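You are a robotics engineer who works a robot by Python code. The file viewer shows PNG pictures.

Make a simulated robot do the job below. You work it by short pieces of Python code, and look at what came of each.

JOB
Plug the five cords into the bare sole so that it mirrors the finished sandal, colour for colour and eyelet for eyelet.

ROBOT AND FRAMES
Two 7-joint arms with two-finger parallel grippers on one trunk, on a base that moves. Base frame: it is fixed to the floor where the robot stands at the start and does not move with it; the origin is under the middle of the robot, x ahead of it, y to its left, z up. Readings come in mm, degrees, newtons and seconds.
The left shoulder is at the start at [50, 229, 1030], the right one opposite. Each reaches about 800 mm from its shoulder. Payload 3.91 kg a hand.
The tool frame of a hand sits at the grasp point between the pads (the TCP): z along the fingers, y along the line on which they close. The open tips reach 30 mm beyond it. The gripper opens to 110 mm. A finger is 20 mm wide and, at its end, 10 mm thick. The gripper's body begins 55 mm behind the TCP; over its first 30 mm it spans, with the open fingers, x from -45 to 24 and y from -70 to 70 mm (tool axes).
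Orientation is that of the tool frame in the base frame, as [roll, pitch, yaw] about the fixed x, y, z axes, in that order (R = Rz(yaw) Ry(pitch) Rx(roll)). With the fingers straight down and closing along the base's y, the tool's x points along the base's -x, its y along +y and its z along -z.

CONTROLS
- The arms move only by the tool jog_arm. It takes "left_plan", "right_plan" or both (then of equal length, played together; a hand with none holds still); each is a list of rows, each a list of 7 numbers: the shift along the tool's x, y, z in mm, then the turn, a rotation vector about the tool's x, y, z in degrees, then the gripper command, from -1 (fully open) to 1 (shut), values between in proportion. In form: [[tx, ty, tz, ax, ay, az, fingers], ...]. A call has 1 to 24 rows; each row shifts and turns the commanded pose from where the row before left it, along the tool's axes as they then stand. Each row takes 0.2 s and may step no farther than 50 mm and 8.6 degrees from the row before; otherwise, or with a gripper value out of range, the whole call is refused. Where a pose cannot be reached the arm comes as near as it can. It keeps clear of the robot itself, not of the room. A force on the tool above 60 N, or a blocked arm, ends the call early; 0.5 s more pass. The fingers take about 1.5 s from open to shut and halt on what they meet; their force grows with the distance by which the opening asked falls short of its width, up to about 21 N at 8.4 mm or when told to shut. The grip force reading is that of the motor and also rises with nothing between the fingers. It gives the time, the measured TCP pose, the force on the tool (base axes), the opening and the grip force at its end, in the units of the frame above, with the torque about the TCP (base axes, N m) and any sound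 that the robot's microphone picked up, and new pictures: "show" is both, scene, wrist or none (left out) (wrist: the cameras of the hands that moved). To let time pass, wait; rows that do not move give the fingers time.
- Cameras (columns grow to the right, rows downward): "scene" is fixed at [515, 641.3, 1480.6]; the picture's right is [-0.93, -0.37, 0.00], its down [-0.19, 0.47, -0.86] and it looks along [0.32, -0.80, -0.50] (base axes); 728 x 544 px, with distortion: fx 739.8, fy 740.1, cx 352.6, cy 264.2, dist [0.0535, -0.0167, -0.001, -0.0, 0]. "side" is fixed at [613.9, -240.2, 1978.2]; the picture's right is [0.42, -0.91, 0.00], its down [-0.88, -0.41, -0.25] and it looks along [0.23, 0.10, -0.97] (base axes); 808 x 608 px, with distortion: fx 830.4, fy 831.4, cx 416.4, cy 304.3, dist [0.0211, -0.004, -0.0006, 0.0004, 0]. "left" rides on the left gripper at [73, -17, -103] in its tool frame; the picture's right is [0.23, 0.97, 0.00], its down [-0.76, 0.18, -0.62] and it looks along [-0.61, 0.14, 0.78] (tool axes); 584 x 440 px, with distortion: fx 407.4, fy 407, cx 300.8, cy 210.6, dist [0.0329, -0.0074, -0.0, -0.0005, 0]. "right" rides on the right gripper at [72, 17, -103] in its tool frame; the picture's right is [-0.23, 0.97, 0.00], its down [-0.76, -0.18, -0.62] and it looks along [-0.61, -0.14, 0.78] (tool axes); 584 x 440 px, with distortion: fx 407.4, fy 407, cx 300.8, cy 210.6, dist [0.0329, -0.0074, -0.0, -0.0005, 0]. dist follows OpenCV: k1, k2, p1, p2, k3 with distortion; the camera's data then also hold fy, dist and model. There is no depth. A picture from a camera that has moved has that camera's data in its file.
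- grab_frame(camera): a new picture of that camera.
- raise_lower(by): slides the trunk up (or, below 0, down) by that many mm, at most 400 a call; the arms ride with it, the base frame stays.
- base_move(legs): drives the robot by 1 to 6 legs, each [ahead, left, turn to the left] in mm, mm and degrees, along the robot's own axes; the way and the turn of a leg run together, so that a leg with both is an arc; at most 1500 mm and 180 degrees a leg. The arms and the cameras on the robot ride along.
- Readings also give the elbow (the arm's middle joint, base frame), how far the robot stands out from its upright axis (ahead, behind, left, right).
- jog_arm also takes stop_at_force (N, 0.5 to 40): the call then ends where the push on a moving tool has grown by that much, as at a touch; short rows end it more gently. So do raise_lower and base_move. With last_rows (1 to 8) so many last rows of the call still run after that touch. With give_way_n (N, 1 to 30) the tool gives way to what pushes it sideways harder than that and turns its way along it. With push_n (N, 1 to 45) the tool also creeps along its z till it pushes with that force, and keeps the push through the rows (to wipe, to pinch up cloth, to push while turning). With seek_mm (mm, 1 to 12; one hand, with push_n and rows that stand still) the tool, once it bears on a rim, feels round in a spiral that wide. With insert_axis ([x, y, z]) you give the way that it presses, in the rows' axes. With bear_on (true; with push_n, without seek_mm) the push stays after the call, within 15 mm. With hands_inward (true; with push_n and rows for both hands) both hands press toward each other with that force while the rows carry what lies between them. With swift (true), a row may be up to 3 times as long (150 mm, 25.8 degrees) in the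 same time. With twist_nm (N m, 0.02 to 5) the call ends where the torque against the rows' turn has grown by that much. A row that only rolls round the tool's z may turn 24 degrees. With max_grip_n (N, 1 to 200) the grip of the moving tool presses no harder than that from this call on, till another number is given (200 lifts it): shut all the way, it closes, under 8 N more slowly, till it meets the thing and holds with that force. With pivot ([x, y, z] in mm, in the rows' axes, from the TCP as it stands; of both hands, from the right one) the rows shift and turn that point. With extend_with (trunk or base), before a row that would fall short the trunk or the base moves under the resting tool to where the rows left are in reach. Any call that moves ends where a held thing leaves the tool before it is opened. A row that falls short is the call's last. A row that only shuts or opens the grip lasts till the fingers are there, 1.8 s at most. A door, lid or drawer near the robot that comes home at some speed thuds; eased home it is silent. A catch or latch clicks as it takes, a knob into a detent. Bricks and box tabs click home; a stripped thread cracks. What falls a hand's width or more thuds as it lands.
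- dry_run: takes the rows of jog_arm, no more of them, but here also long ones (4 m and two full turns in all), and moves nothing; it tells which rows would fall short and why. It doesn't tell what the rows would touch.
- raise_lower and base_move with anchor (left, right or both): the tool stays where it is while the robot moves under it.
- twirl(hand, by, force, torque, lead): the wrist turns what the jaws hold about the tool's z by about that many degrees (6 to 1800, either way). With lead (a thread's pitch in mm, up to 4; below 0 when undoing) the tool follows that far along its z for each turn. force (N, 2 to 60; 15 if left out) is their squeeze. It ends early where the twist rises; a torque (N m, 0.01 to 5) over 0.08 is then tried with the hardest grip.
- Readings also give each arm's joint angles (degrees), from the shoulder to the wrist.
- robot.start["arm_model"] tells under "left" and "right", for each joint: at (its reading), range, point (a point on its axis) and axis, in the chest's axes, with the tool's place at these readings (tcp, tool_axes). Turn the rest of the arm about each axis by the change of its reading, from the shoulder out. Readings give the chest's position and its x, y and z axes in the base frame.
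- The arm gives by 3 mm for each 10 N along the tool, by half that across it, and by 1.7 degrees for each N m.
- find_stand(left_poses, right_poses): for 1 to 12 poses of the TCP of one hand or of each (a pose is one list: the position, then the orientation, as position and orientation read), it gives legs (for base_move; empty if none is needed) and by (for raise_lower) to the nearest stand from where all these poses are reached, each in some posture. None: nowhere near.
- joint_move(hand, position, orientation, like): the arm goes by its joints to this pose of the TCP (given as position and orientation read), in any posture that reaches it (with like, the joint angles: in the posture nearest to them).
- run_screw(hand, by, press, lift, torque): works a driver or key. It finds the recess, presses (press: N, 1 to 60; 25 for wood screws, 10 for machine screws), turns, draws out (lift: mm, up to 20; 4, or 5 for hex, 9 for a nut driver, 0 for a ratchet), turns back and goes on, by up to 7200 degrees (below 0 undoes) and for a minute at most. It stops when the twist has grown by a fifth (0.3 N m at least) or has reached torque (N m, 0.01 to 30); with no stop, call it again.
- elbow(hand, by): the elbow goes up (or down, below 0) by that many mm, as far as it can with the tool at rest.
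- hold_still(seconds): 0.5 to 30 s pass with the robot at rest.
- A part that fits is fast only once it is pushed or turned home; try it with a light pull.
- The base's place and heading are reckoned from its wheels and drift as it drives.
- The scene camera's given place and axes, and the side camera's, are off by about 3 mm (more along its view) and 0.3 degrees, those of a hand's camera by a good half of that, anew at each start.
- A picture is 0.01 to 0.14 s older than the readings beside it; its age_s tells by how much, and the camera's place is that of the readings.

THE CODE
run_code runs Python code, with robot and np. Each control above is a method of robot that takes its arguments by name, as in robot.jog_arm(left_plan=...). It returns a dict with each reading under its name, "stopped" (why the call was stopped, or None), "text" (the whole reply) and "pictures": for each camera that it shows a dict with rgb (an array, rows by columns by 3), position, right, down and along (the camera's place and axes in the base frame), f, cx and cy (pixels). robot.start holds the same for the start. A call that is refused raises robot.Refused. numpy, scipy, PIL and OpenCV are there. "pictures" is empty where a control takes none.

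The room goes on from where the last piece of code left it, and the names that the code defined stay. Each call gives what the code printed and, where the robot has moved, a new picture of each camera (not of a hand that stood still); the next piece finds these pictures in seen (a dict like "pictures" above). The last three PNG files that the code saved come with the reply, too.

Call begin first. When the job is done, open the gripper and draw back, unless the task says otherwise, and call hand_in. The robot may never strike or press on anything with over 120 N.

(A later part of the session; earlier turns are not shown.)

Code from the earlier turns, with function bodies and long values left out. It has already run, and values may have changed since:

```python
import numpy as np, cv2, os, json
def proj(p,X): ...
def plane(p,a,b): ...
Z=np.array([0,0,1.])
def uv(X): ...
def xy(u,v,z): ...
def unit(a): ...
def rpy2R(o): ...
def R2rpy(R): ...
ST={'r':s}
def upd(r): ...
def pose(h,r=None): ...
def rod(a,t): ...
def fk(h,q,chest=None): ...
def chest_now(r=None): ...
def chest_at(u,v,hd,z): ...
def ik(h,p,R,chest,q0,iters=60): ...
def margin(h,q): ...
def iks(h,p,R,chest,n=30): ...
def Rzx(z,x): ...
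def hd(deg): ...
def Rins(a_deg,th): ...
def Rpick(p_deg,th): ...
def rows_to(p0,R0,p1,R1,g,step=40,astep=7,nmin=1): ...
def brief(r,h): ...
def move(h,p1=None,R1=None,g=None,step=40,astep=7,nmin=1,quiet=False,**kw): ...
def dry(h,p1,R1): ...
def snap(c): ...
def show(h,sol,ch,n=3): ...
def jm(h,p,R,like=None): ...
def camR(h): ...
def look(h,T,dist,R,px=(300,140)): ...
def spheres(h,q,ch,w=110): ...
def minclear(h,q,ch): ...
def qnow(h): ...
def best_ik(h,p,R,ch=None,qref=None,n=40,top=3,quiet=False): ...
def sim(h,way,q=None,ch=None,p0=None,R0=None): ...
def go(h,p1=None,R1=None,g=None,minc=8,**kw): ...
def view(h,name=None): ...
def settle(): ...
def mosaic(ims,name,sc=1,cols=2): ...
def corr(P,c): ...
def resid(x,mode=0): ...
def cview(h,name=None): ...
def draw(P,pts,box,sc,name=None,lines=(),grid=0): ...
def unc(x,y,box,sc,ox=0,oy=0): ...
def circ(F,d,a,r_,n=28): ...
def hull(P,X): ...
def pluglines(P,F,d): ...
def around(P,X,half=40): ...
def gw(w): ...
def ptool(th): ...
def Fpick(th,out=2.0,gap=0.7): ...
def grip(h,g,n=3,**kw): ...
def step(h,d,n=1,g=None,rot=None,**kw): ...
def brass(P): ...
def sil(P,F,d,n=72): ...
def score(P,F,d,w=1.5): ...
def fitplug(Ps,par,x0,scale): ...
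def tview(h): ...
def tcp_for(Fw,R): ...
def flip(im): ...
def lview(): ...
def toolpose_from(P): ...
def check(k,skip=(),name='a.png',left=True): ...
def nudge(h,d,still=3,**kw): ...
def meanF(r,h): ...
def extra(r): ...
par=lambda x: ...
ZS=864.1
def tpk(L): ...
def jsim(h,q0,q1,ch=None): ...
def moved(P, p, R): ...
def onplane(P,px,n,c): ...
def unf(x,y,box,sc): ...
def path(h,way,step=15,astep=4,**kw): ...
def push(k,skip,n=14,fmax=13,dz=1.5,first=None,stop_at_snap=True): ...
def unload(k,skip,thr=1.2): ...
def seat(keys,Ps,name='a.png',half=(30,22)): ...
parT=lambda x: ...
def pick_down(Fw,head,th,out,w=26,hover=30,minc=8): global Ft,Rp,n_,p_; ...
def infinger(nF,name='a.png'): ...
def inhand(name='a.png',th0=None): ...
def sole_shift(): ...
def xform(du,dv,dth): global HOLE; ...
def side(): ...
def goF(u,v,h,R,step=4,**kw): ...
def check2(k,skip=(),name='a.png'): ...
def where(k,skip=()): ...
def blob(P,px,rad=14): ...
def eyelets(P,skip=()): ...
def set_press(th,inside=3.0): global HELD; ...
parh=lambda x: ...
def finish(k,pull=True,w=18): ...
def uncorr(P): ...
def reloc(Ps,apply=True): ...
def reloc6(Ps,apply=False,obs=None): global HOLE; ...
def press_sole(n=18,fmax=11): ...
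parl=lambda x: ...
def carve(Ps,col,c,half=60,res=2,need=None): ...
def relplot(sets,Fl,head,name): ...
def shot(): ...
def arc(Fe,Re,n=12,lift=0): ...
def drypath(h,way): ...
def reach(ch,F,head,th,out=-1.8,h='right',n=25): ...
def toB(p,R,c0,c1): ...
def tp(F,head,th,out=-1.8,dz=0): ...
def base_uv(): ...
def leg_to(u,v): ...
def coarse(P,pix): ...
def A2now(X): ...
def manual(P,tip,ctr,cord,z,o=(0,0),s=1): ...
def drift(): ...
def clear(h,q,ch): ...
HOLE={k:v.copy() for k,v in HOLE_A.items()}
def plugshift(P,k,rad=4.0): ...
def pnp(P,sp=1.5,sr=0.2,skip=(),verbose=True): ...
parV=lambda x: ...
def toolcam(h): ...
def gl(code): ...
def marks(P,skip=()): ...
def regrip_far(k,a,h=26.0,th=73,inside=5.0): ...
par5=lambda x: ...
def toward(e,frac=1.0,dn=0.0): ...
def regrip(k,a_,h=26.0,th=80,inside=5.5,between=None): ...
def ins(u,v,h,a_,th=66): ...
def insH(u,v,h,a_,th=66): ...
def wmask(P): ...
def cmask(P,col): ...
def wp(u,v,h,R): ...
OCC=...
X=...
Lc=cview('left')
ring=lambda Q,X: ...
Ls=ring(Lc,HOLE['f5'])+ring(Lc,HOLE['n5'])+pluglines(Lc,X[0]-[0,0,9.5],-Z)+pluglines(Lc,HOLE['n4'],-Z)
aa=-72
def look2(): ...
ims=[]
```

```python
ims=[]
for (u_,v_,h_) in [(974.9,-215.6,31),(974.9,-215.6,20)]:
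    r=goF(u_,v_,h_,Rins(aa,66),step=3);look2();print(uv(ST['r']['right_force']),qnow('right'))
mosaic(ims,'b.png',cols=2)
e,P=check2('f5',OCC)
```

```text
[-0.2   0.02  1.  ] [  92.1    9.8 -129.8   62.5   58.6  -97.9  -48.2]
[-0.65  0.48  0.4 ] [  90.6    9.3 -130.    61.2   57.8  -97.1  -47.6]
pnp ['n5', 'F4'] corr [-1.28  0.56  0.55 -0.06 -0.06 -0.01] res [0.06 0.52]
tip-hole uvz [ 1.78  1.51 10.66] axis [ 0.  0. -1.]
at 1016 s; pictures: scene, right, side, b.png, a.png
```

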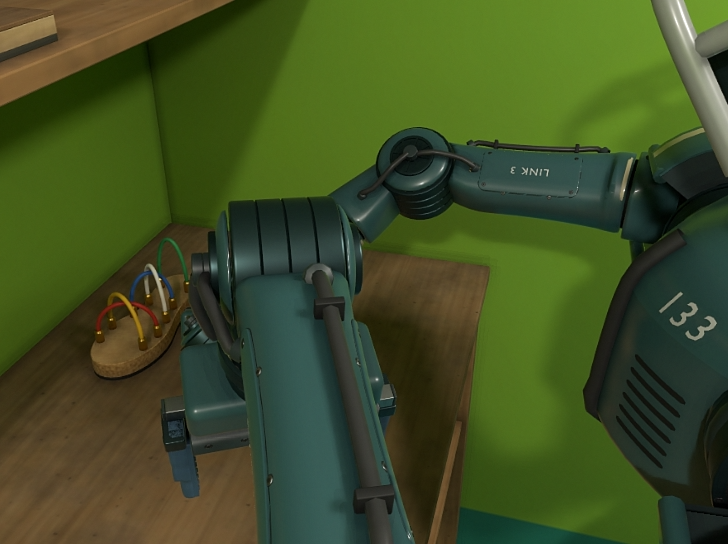

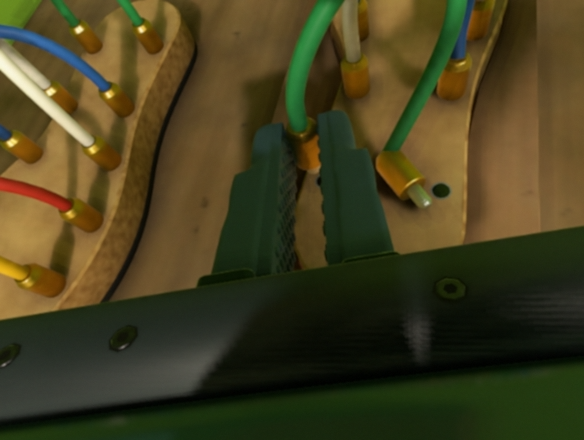

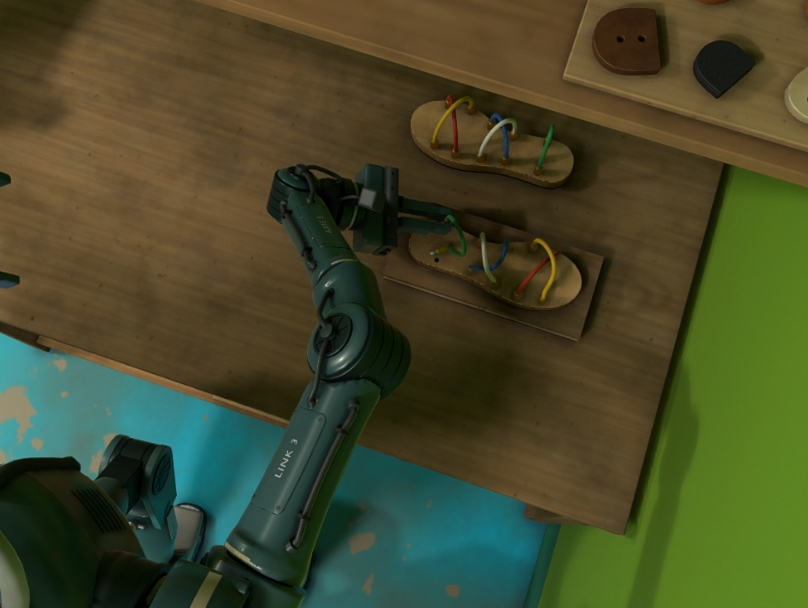

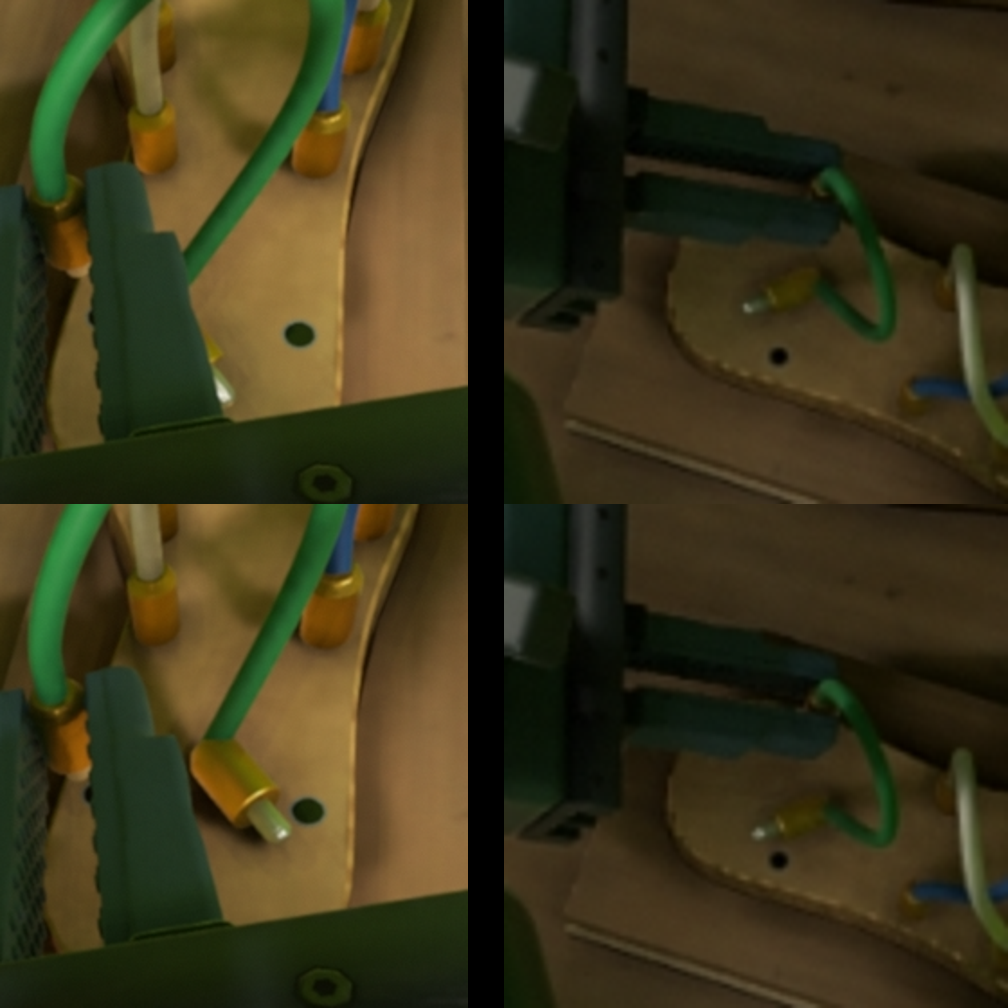

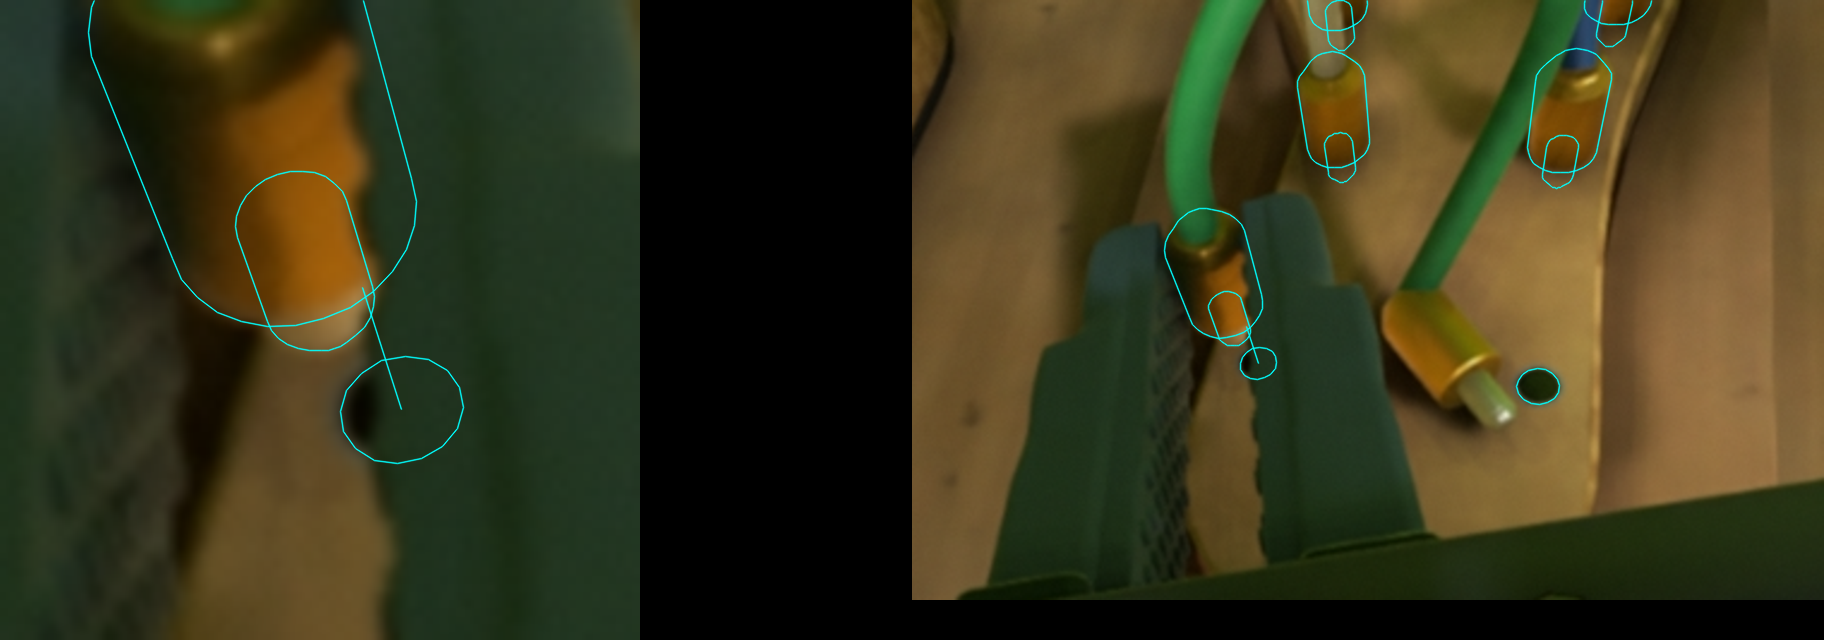

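```python
r=nudge('right',-e+[0,0,6.0]);print(uv(meanF(r,'right')))
e,P=check2('f5',OCC)
```

```text
[ 0.11 -0.49 -0.27]
pnp ['n5'] corr [-0.08 -0.03  0.03  0.   -0.01 -0.  ] res [0.01]
tip-hole uvz [-0.74 -0.88  5.3 ] axis [ 0.  0. -1.]
at 1017 s; pictures: scene, right, side, a.png
```

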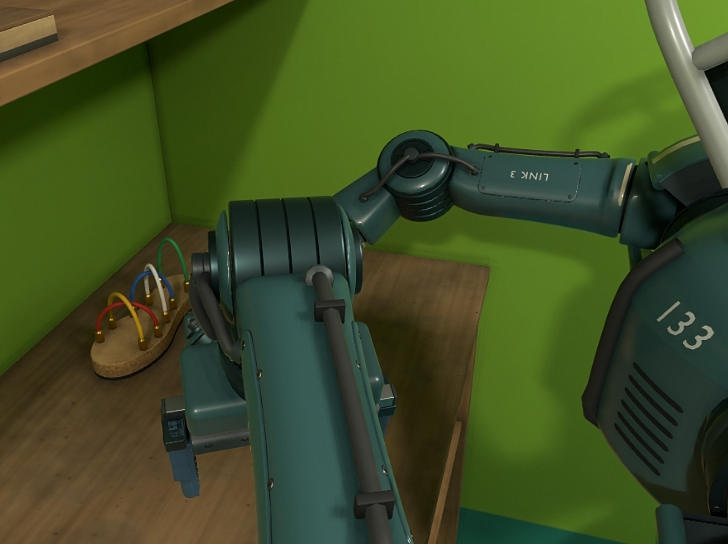

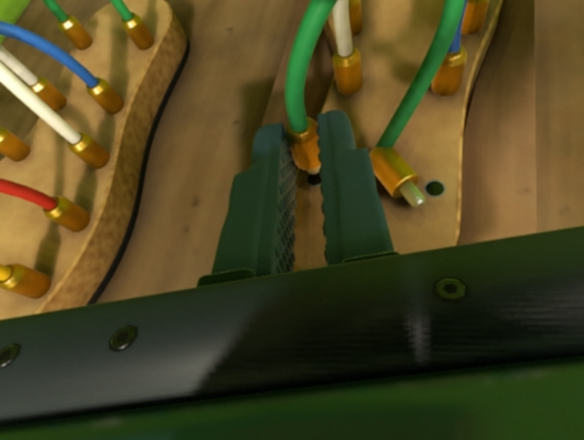

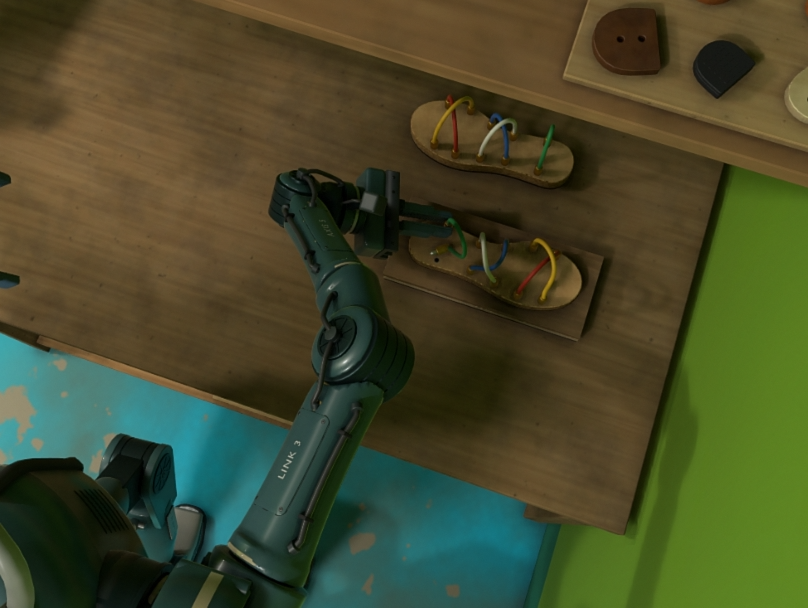

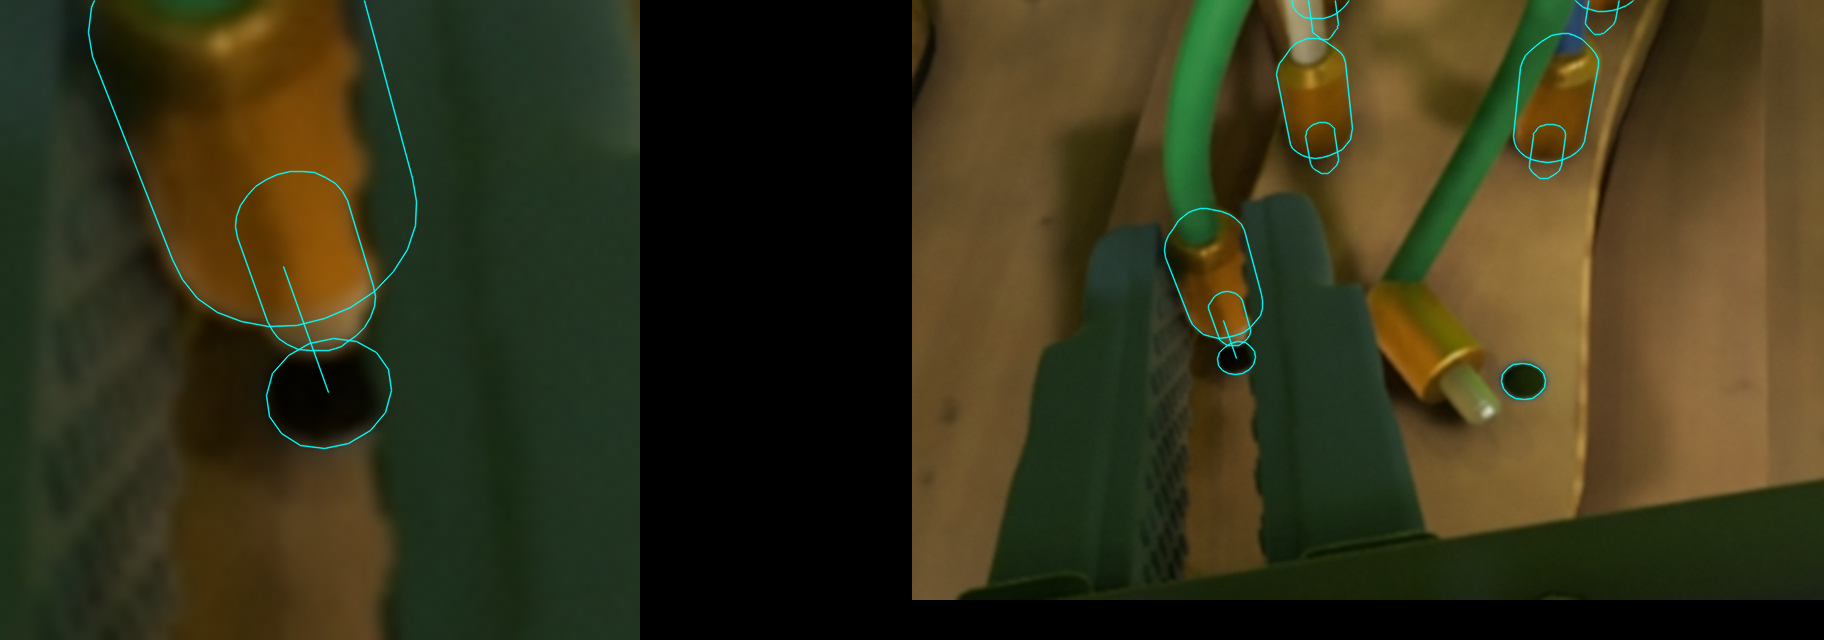

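```python
push('f5',OCC,n=14,fmax=8.5,first=xy(0.6,0.7,-4))
P=pnp(cview('right'),sp=0.6,sr=0.1,skip=OCC+('f5',),verbose=False)
mosaic([draw(P,[],around(P,HOLE['f5']+[0,0,12],70),5,lines=pluglines(P,HOLE['f5']+[0,0,4.5],-Z))],'a.png',cols=1)
```

```text
0 F-hole [-0.03  0.43 10.52] force [ 0.01 -0.3  -0.38] 10.8 21.3 [] 
1 F-hole [-0.05  0.05  9.31] force [ 0.42  0.01 -0.2 ] 10.8 20.9 [] 
2 F-hole [-0.24 -0.11  8.91] force [-0.32 -0.63  1.09] 10.8 20.8 [] 
3 F-hole [-0.15  0.1   8.28] force [-1.37 -1.04  2.64] 10.8 20.3 [] 
4 F-hole [-0.2  -0.05  7.44] force [-0.4  -0.95  3.44] 10.8 21.2 [] 
5 F-hole [-0.2   0.04  7.  ] force [-0.71 -0.53  5.38] 10.8 21.1 [] 
6 F-hole [-0.23 -0.05  5.87] force [-0.66 -0.32  6.52] 10.8 21.0 [] 
7 F-hole [-0.24  0.12  5.49] force [-0.55 -0.56  8.76] 10.8 20.7 []
at 1024 s; pictures: scene, right, side, a.png
```

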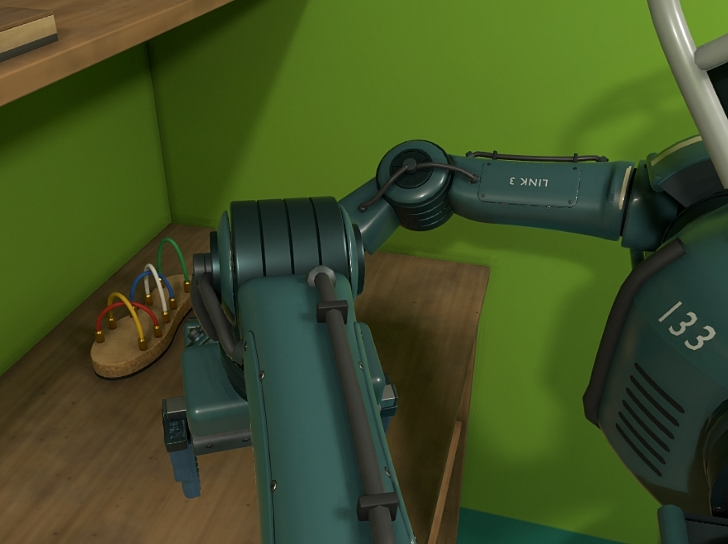

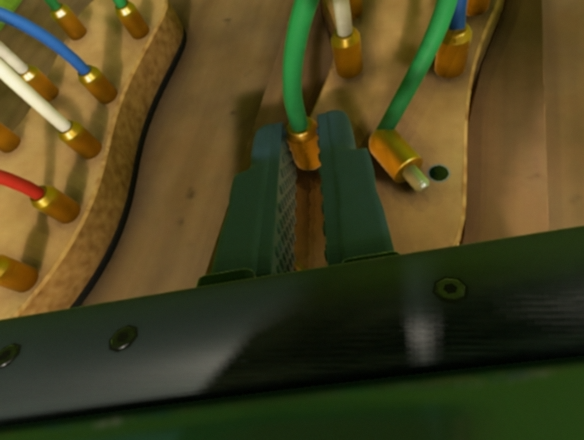

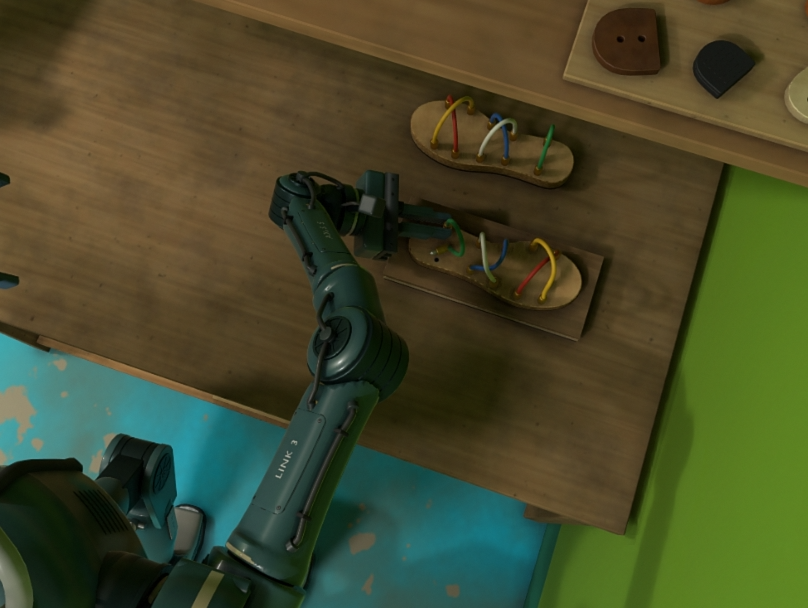

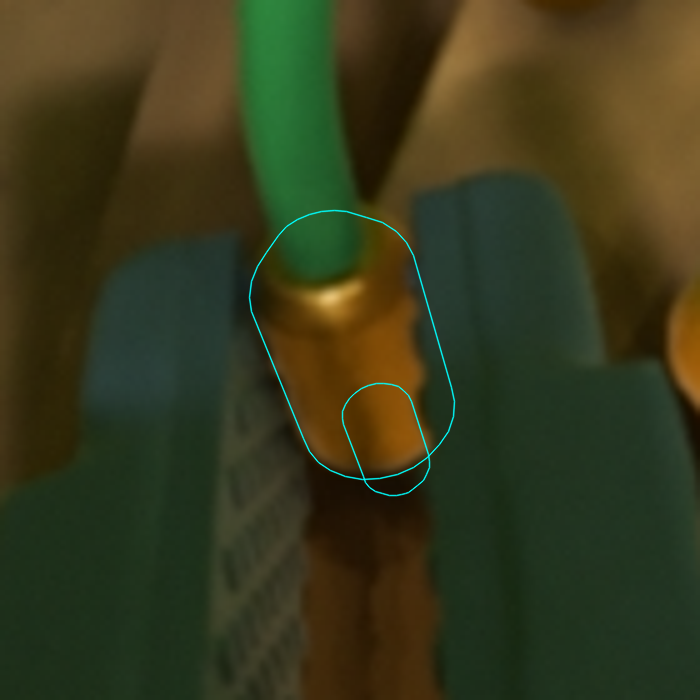

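```python
push('f5',OCC,n=1,fmax=8.5,dz=1.2)
regrip_far('f5',aa)
```

```text
0 F-hole [-0.26  0.12  5.29] force [-0.28 -0.21  9.52] 10.8 20.7 [] 
up [-0.25  0.17  5.34] [-0.07 -0.6   8.35] []
up [-0.23  0.23  5.46] [-0.1  -1.08  6.06] []
up [-0.19  0.1   5.23] [ 0.12 -0.98  2.89] []
up [-0.18  0.27  5.69] [-0.12 -0.32 -1.3 ] []
right uvz [ 966.1 -192.7  888.7] rpy [-179.5, -65.8, -65.9] F [-0.2, 0.0, 0.3] w 17.8 gf 0.2 q [89.7, 9.5, -129.8, 61.0, 57.3, -96.9, -47.3] elb [ 722.21 -194.61 1128.  ] stop None
[-0.1  -0.69 27.23] ['n5']
[-0.44  0.33 25.31] ['n5']
[-0.44  0.33 25.31] ['n5'] [ 0.12  0.19 -0.1 ]
at 1034 s; pictures: scene, right, side, a.png
```

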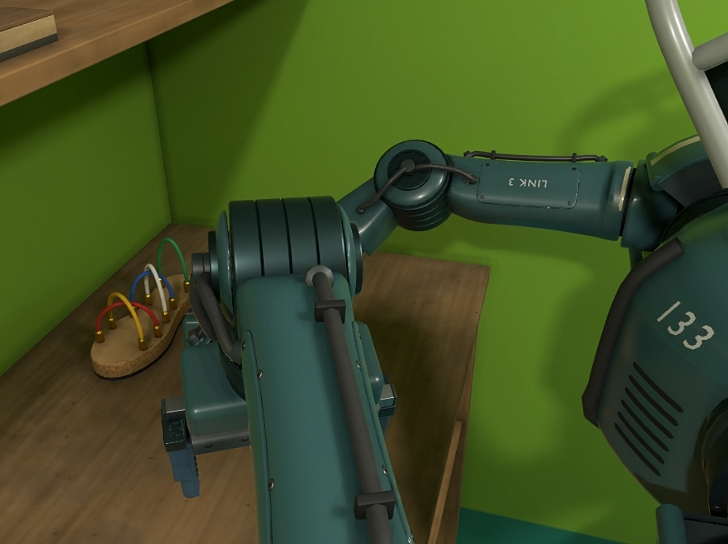

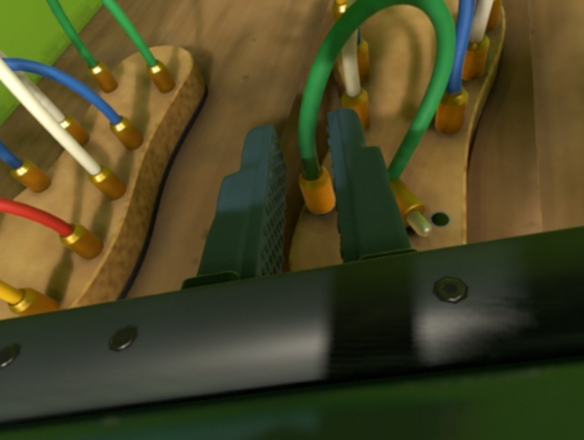

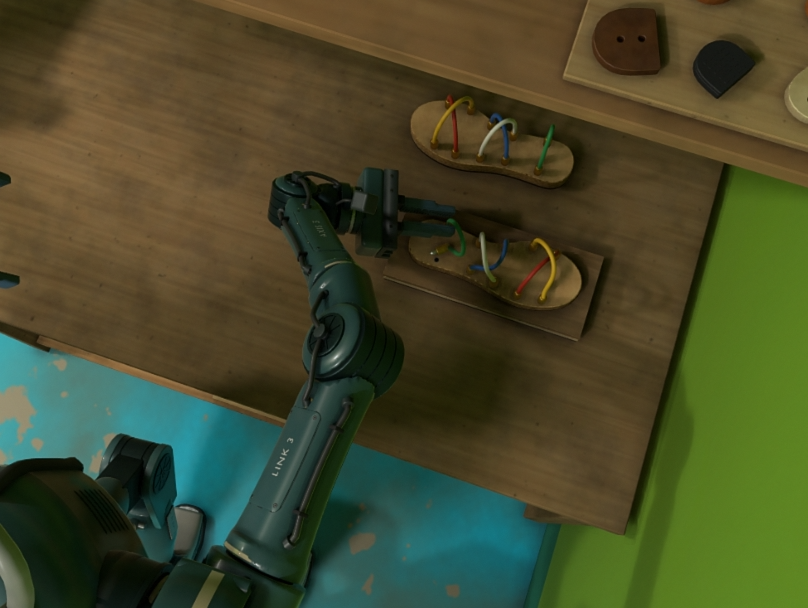

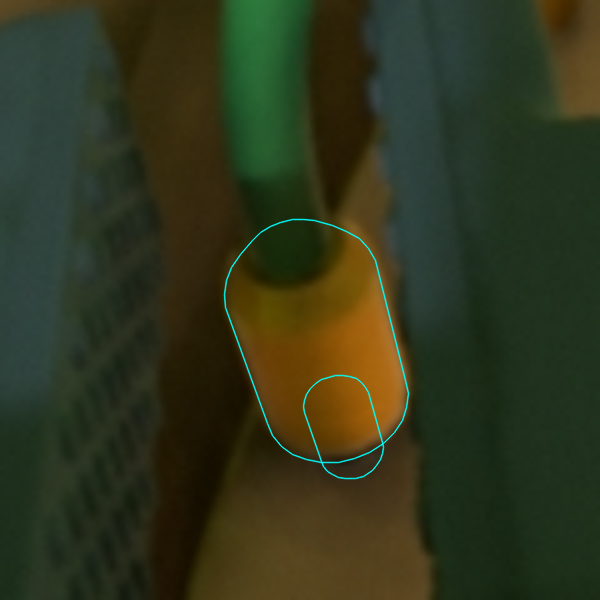

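```python
r=nudge('right',[0,0,1.2]);print(uv(where('f5',OCC)[0]))
grip('right',gw(2.5),4)
got=push('f5',OCC,n=16,fmax=18)
print(got)
P=pnp(cview('right'),sp=0.6,sr=0.1,skip=OCC+('f5',),verbose=False)
mosaic([draw(P,[],around(P,HOLE['f5']+[0,0,12],70),5,lines=pluglines(P,HOLE['f5'],-Z))],'a.png',cols=1)
```

```text
[-0.45  0.64 26.82]
right uvz [ 966.31 -194.34  907.4 ] rpy [179.6, -73.2, -65.0] F [0.8, 0.0, 0.3] w 5.2 gf 7.2 q [90.0, 7.9, -132.2, 60.3, 54.3, -100.9, -47.4] elb [ 723.51 -184.99 1131.  ] stop None
0 F-hole [-0.03  0.63 26.09] force [0.04 0.23 1.19] 5.2 7.1 [] 
1 F-hole [ 0.08  0.86 25.75] force [-0.12 -0.15  3.8 ] 5.2 8.2 [] 
2 F-hole [ 0.16  0.4  24.96] force [-0.13  0.3   5.84] 5.2 7.4 [] 
3 F-hole [ 0.36  0.23 24.82] force [-0.26 -0.23  8.74] 5.2 7.5 [] 
4 F-hole [ 0.56 -0.09 24.64] force [-0.15 -0.57  9.27] 5.2 7.3 [] 
5 F-hole [ 0.97 -0.55 23.91] force [ 0.51 -0.73 11.95] 5.2 7.2 [] 
6 F-hole [ 1.14 -0.32 23.7 ] force [ 0.45 -0.53 12.88] 5.2 7.3 [] 
7 F-hole [ 1.38 -0.99 19.91] force [ 0.49 -0.25 11.67] 5.2 7.3 ['heard: snap'] 
True
at 1043 s; pictures: scene, right, side, a.png
```

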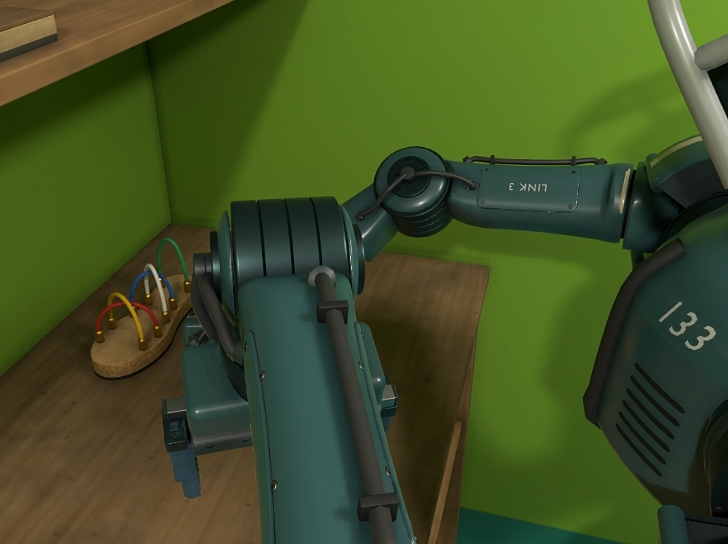

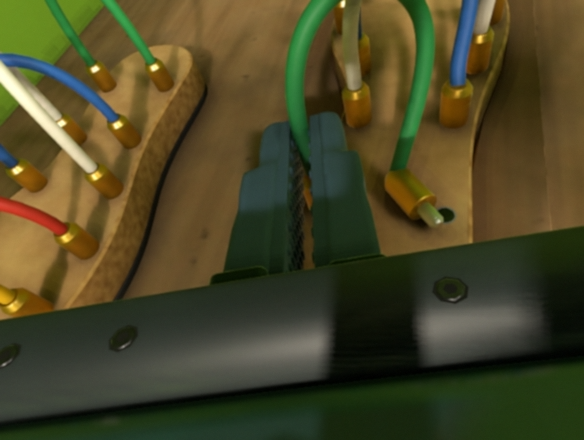

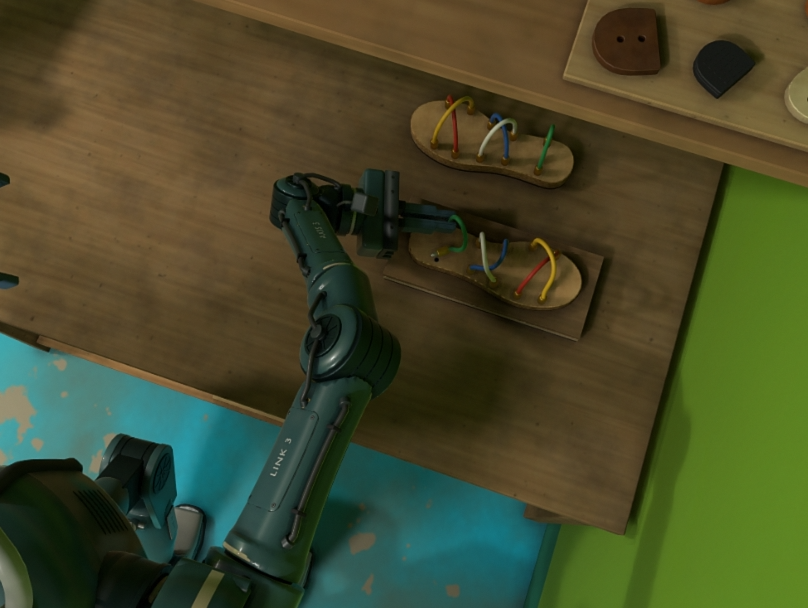

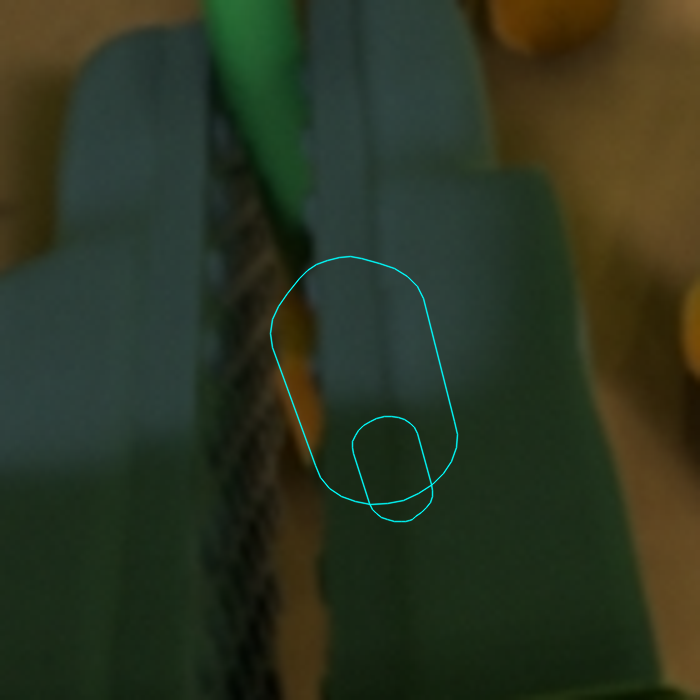

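```python
finish('f5',pull=False)
OCC=OCC+('f5',)
p,R=pose('right')
go('right',p-hd(aa)*28+[0,0,6],R,step=5,quiet=True)
Pa=pnp(cview('right'),sp=0.6,sr=0.12,skip=OCC)
mosaic([draw(Pa,[],(260,40,520,260),3.4,lines=pluglines(Pa,HOLE['f5'],-Z)+ring(Pa,HOLE['n5']))],'a.png',cols=1)
print(qnow('right'),qnow('left'))
```

```text
0 F-hole [ 0.87 -0.48 19.7 ] force [-0.16 -0.1  11.96] 5.2 7.1 [] 
8.7  7.2  4.8  1.9  0.4  
right uvz [ 967.77 -196.52  904.3 ] rpy [179.4, -73.1, -64.9] F [-0.1, 0.6, -0.2] w 18.5 gf 0.1 q [89.5, 7.9, -131.9, 59.7, 53.9, -100.8, -47.5] elb [ 722.8  -186.82 1126.2 ] stop None
pnp ['n5', 'F5'] corr [ 0.13  0.01  0.37 -0.01  0.01 -0.02] res [0.17 1.25]
[  89.7    5.6 -130.3   60.8   54.7 -104.1  -46.7] [121.9  59.1 -94.4 122.2 114.9 -80.6   4.1]
at 1051 s; pictures: scene, right, side, a.png
```

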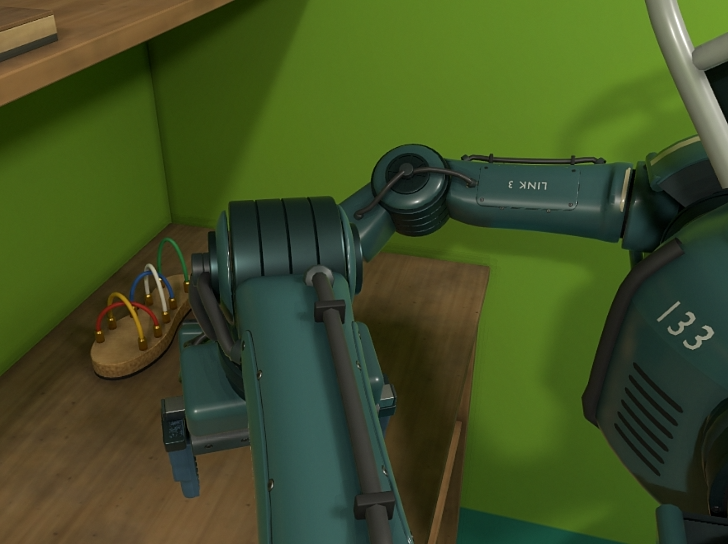

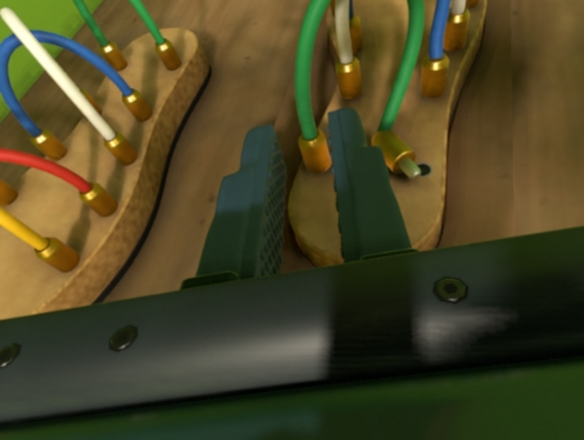

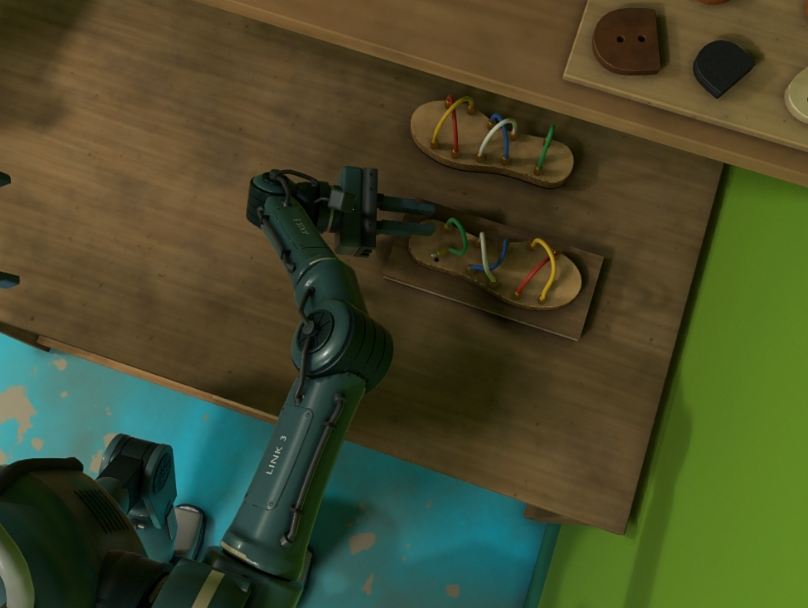

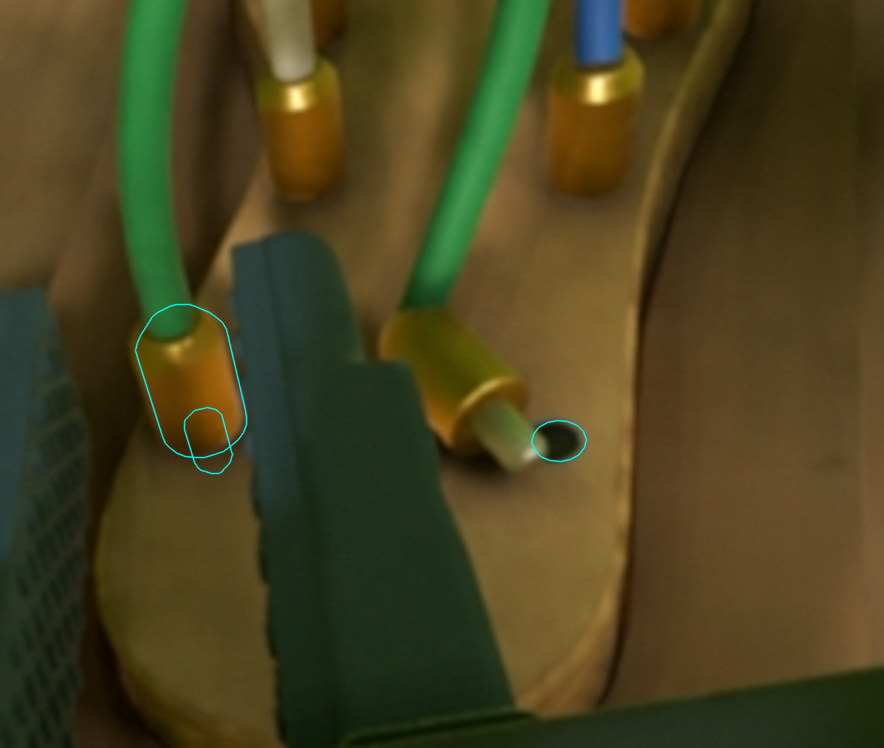

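```python
p,R=pose('right')
go('right',p+xy(-4,8,14),R,step=5,quiet=True)
grip('right',gw(44),4)
p,R=pose('right');print(uv(p))
go('right',xy(925,-166,922),Rins(-62,66),step=5,astep=2,quiet=True)
Pa=pnp(cview('right'),sp=0.6,sr=0.12,skip=OCC)
way=[(xy(905,-176,925),Rins(-45,60))]
print(sim('right',way))
path('right',way,step=5,astep=2)
Pb=pnp(cview('right'),sp=0.6,sr=0.12,skip=OCC)
c0=xy(940,-215,ZS+6)
mosaic([draw(P_,[],around(P_,c0,60),7,lines=pluglines(P_,HOLE['f5'],-Z)+ring(P_,HOLE['n5'])) for P_ in (Pa,Pb)],'a.png',cols=2)
print(around(Pa,c0,60),around(Pb,c0,60))
```

```text
right uvz [ 954.66 -161.41  923.3 ] rpy [179.4, -73.1, -64.9] F [-0.1, 0.2, -0.9] w 44.4 gf 0.1 q [91.3, 5.7, -129.4, 62.7, 55.2, -105.8, -46.9] elb [ 724.57 -173.04 1136.9 ] stop None
[ 954.66 -161.41  923.3 ]
pnp ['N4', 'F4', 'N3', 'F5'] corr [-0.02  0.97  0.03 -0.06  0.01 -0.05] res [0.27 0.27 0.69 0.59]
(array([ 103.45,   26.64, -131.05,  104.01,   44.41,  -91.34,  -45.63]), np.float64(0.004712290295287834), np.float64(15.095536221562213), (85, 'sole', 'body'))
right uvz [ 903.77 -175.24  923.4 ] rpy [179.8, -59.8, -38.0] F [0.8, -0.2, 0.7] w 44.4 gf 0.1 q [102.3, 27.4, -129.3, 103.7, 43.4, -92.1, -47.1] elb [ 695.27 -287.96 1191.8 ] stop None
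pnp ['n5', 'N4', 'F4', 'F5'] corr [-0.29  0.13 -0.19 -0.   -0.06 -0.12] res [0.79 0.96 0.66 0.49]
(279, 88, 399, 208) (261, 73, 381, 193)
at 1058 s; pictures: scene, right, side, a.png
```

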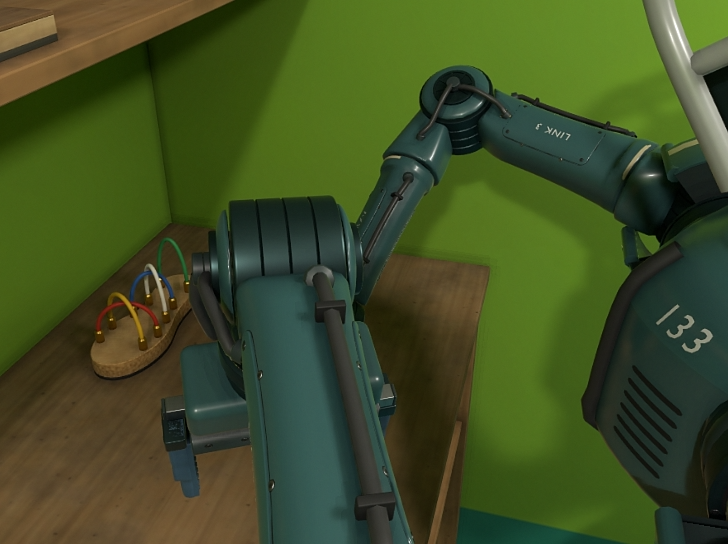

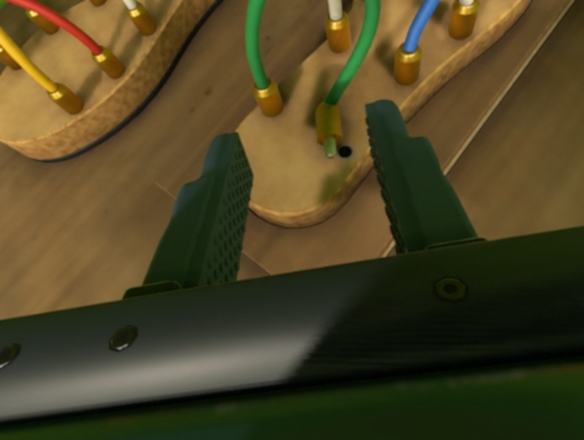

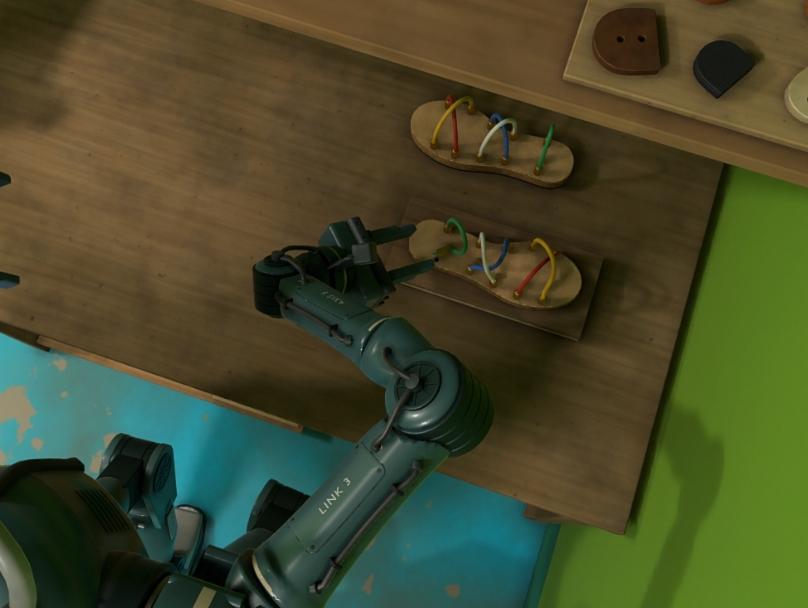

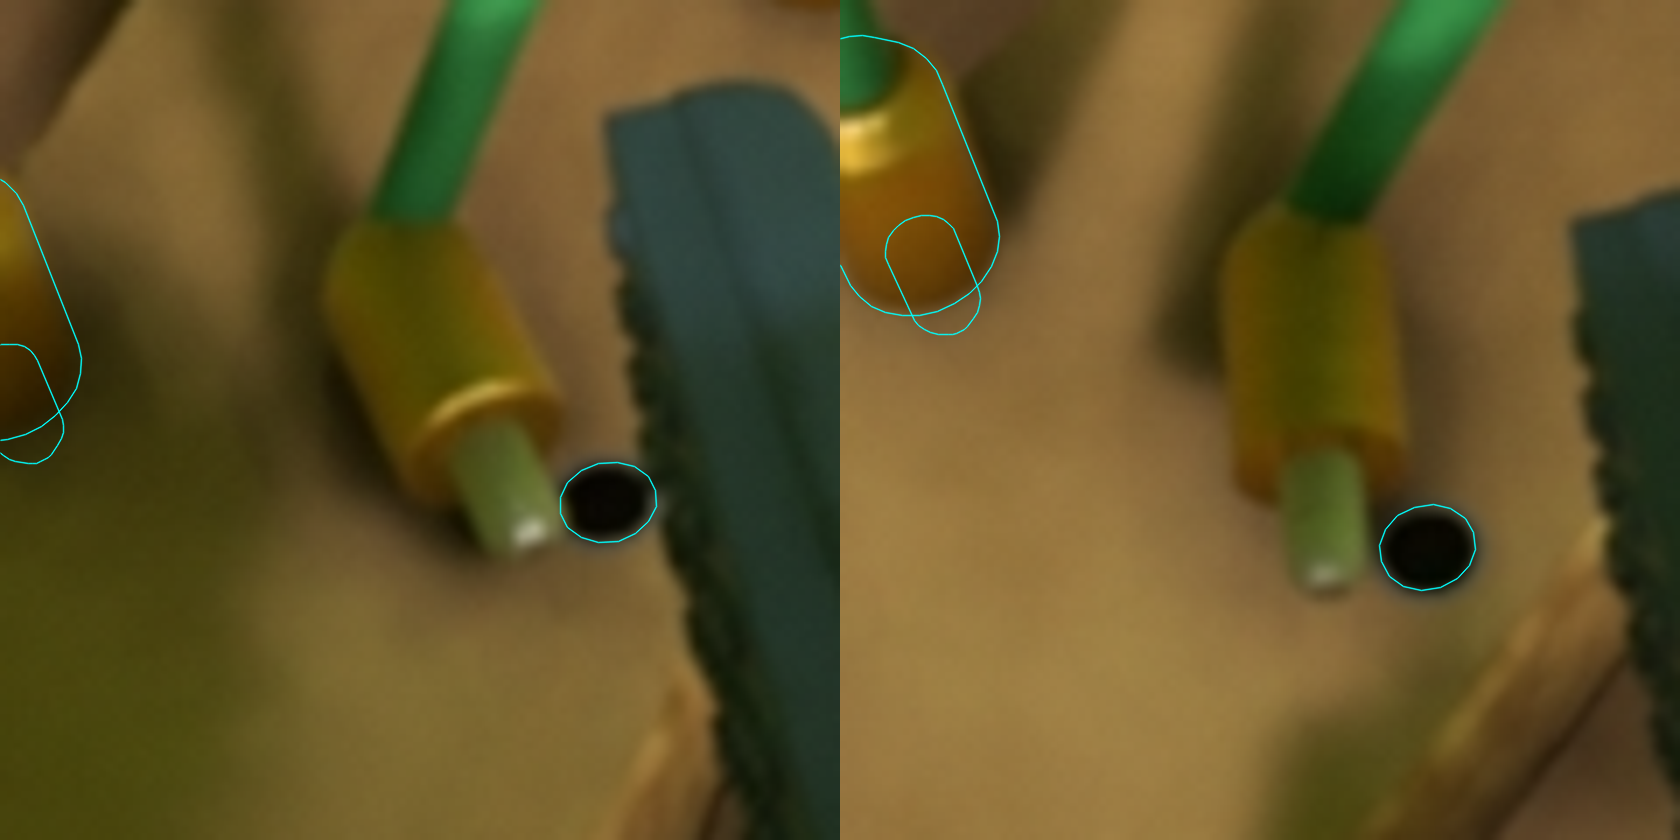

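```python
F1,h1=manual(Pa,(524,543),(440,360),(392,262),ZS+6,(279,88),7)
F2,h2=manual(Pb,(485,588),(472,358),(465,245),ZS+6,(261,73),7)
print(uv(F1),h1,uv(F2),h2)
x0=[*uv((F1+F2)/2)[:2],(h1+h2)/2,ZS+6]
x,sc_=fitplug([Pa,Pb],parl,x0,[0.5,0.5,2,0.3]);print(x,sc_)
Fl,a=parl(x);head=x[2]
mosaic([draw(P_,[],around(P_,c0,45),9,lines=pluglines(P_,Fl,a)+ring(P_,HOLE['n5'])) for P_ in (Pa,Pb)],'a.png',cols=2)
```

```text
tip [ 930.24 -207.46  870.1 ] ctr [ 940.74 -220.17  870.1 ] cord [ 946.94 -227.37  870.1 ] head 129.99889662680837 tip-ctr 16.476012525069837
tip [ 928.98 -207.19  870.1 ] ctr [ 940.48 -220.79  870.1 ] cord [ 946.45 -227.78  870.1 ] head 130.32888633507804 tip-ctr 17.813620101254603
[ 934.95 -213.27  870.1 ] 129.99889662680837 [ 934.66 -213.93  870.1 ] 130.32888633507804
[ 936.32 -215.27  130.79  867.13] 50.55169500627601
at 1058 s; pictures: a.png
```

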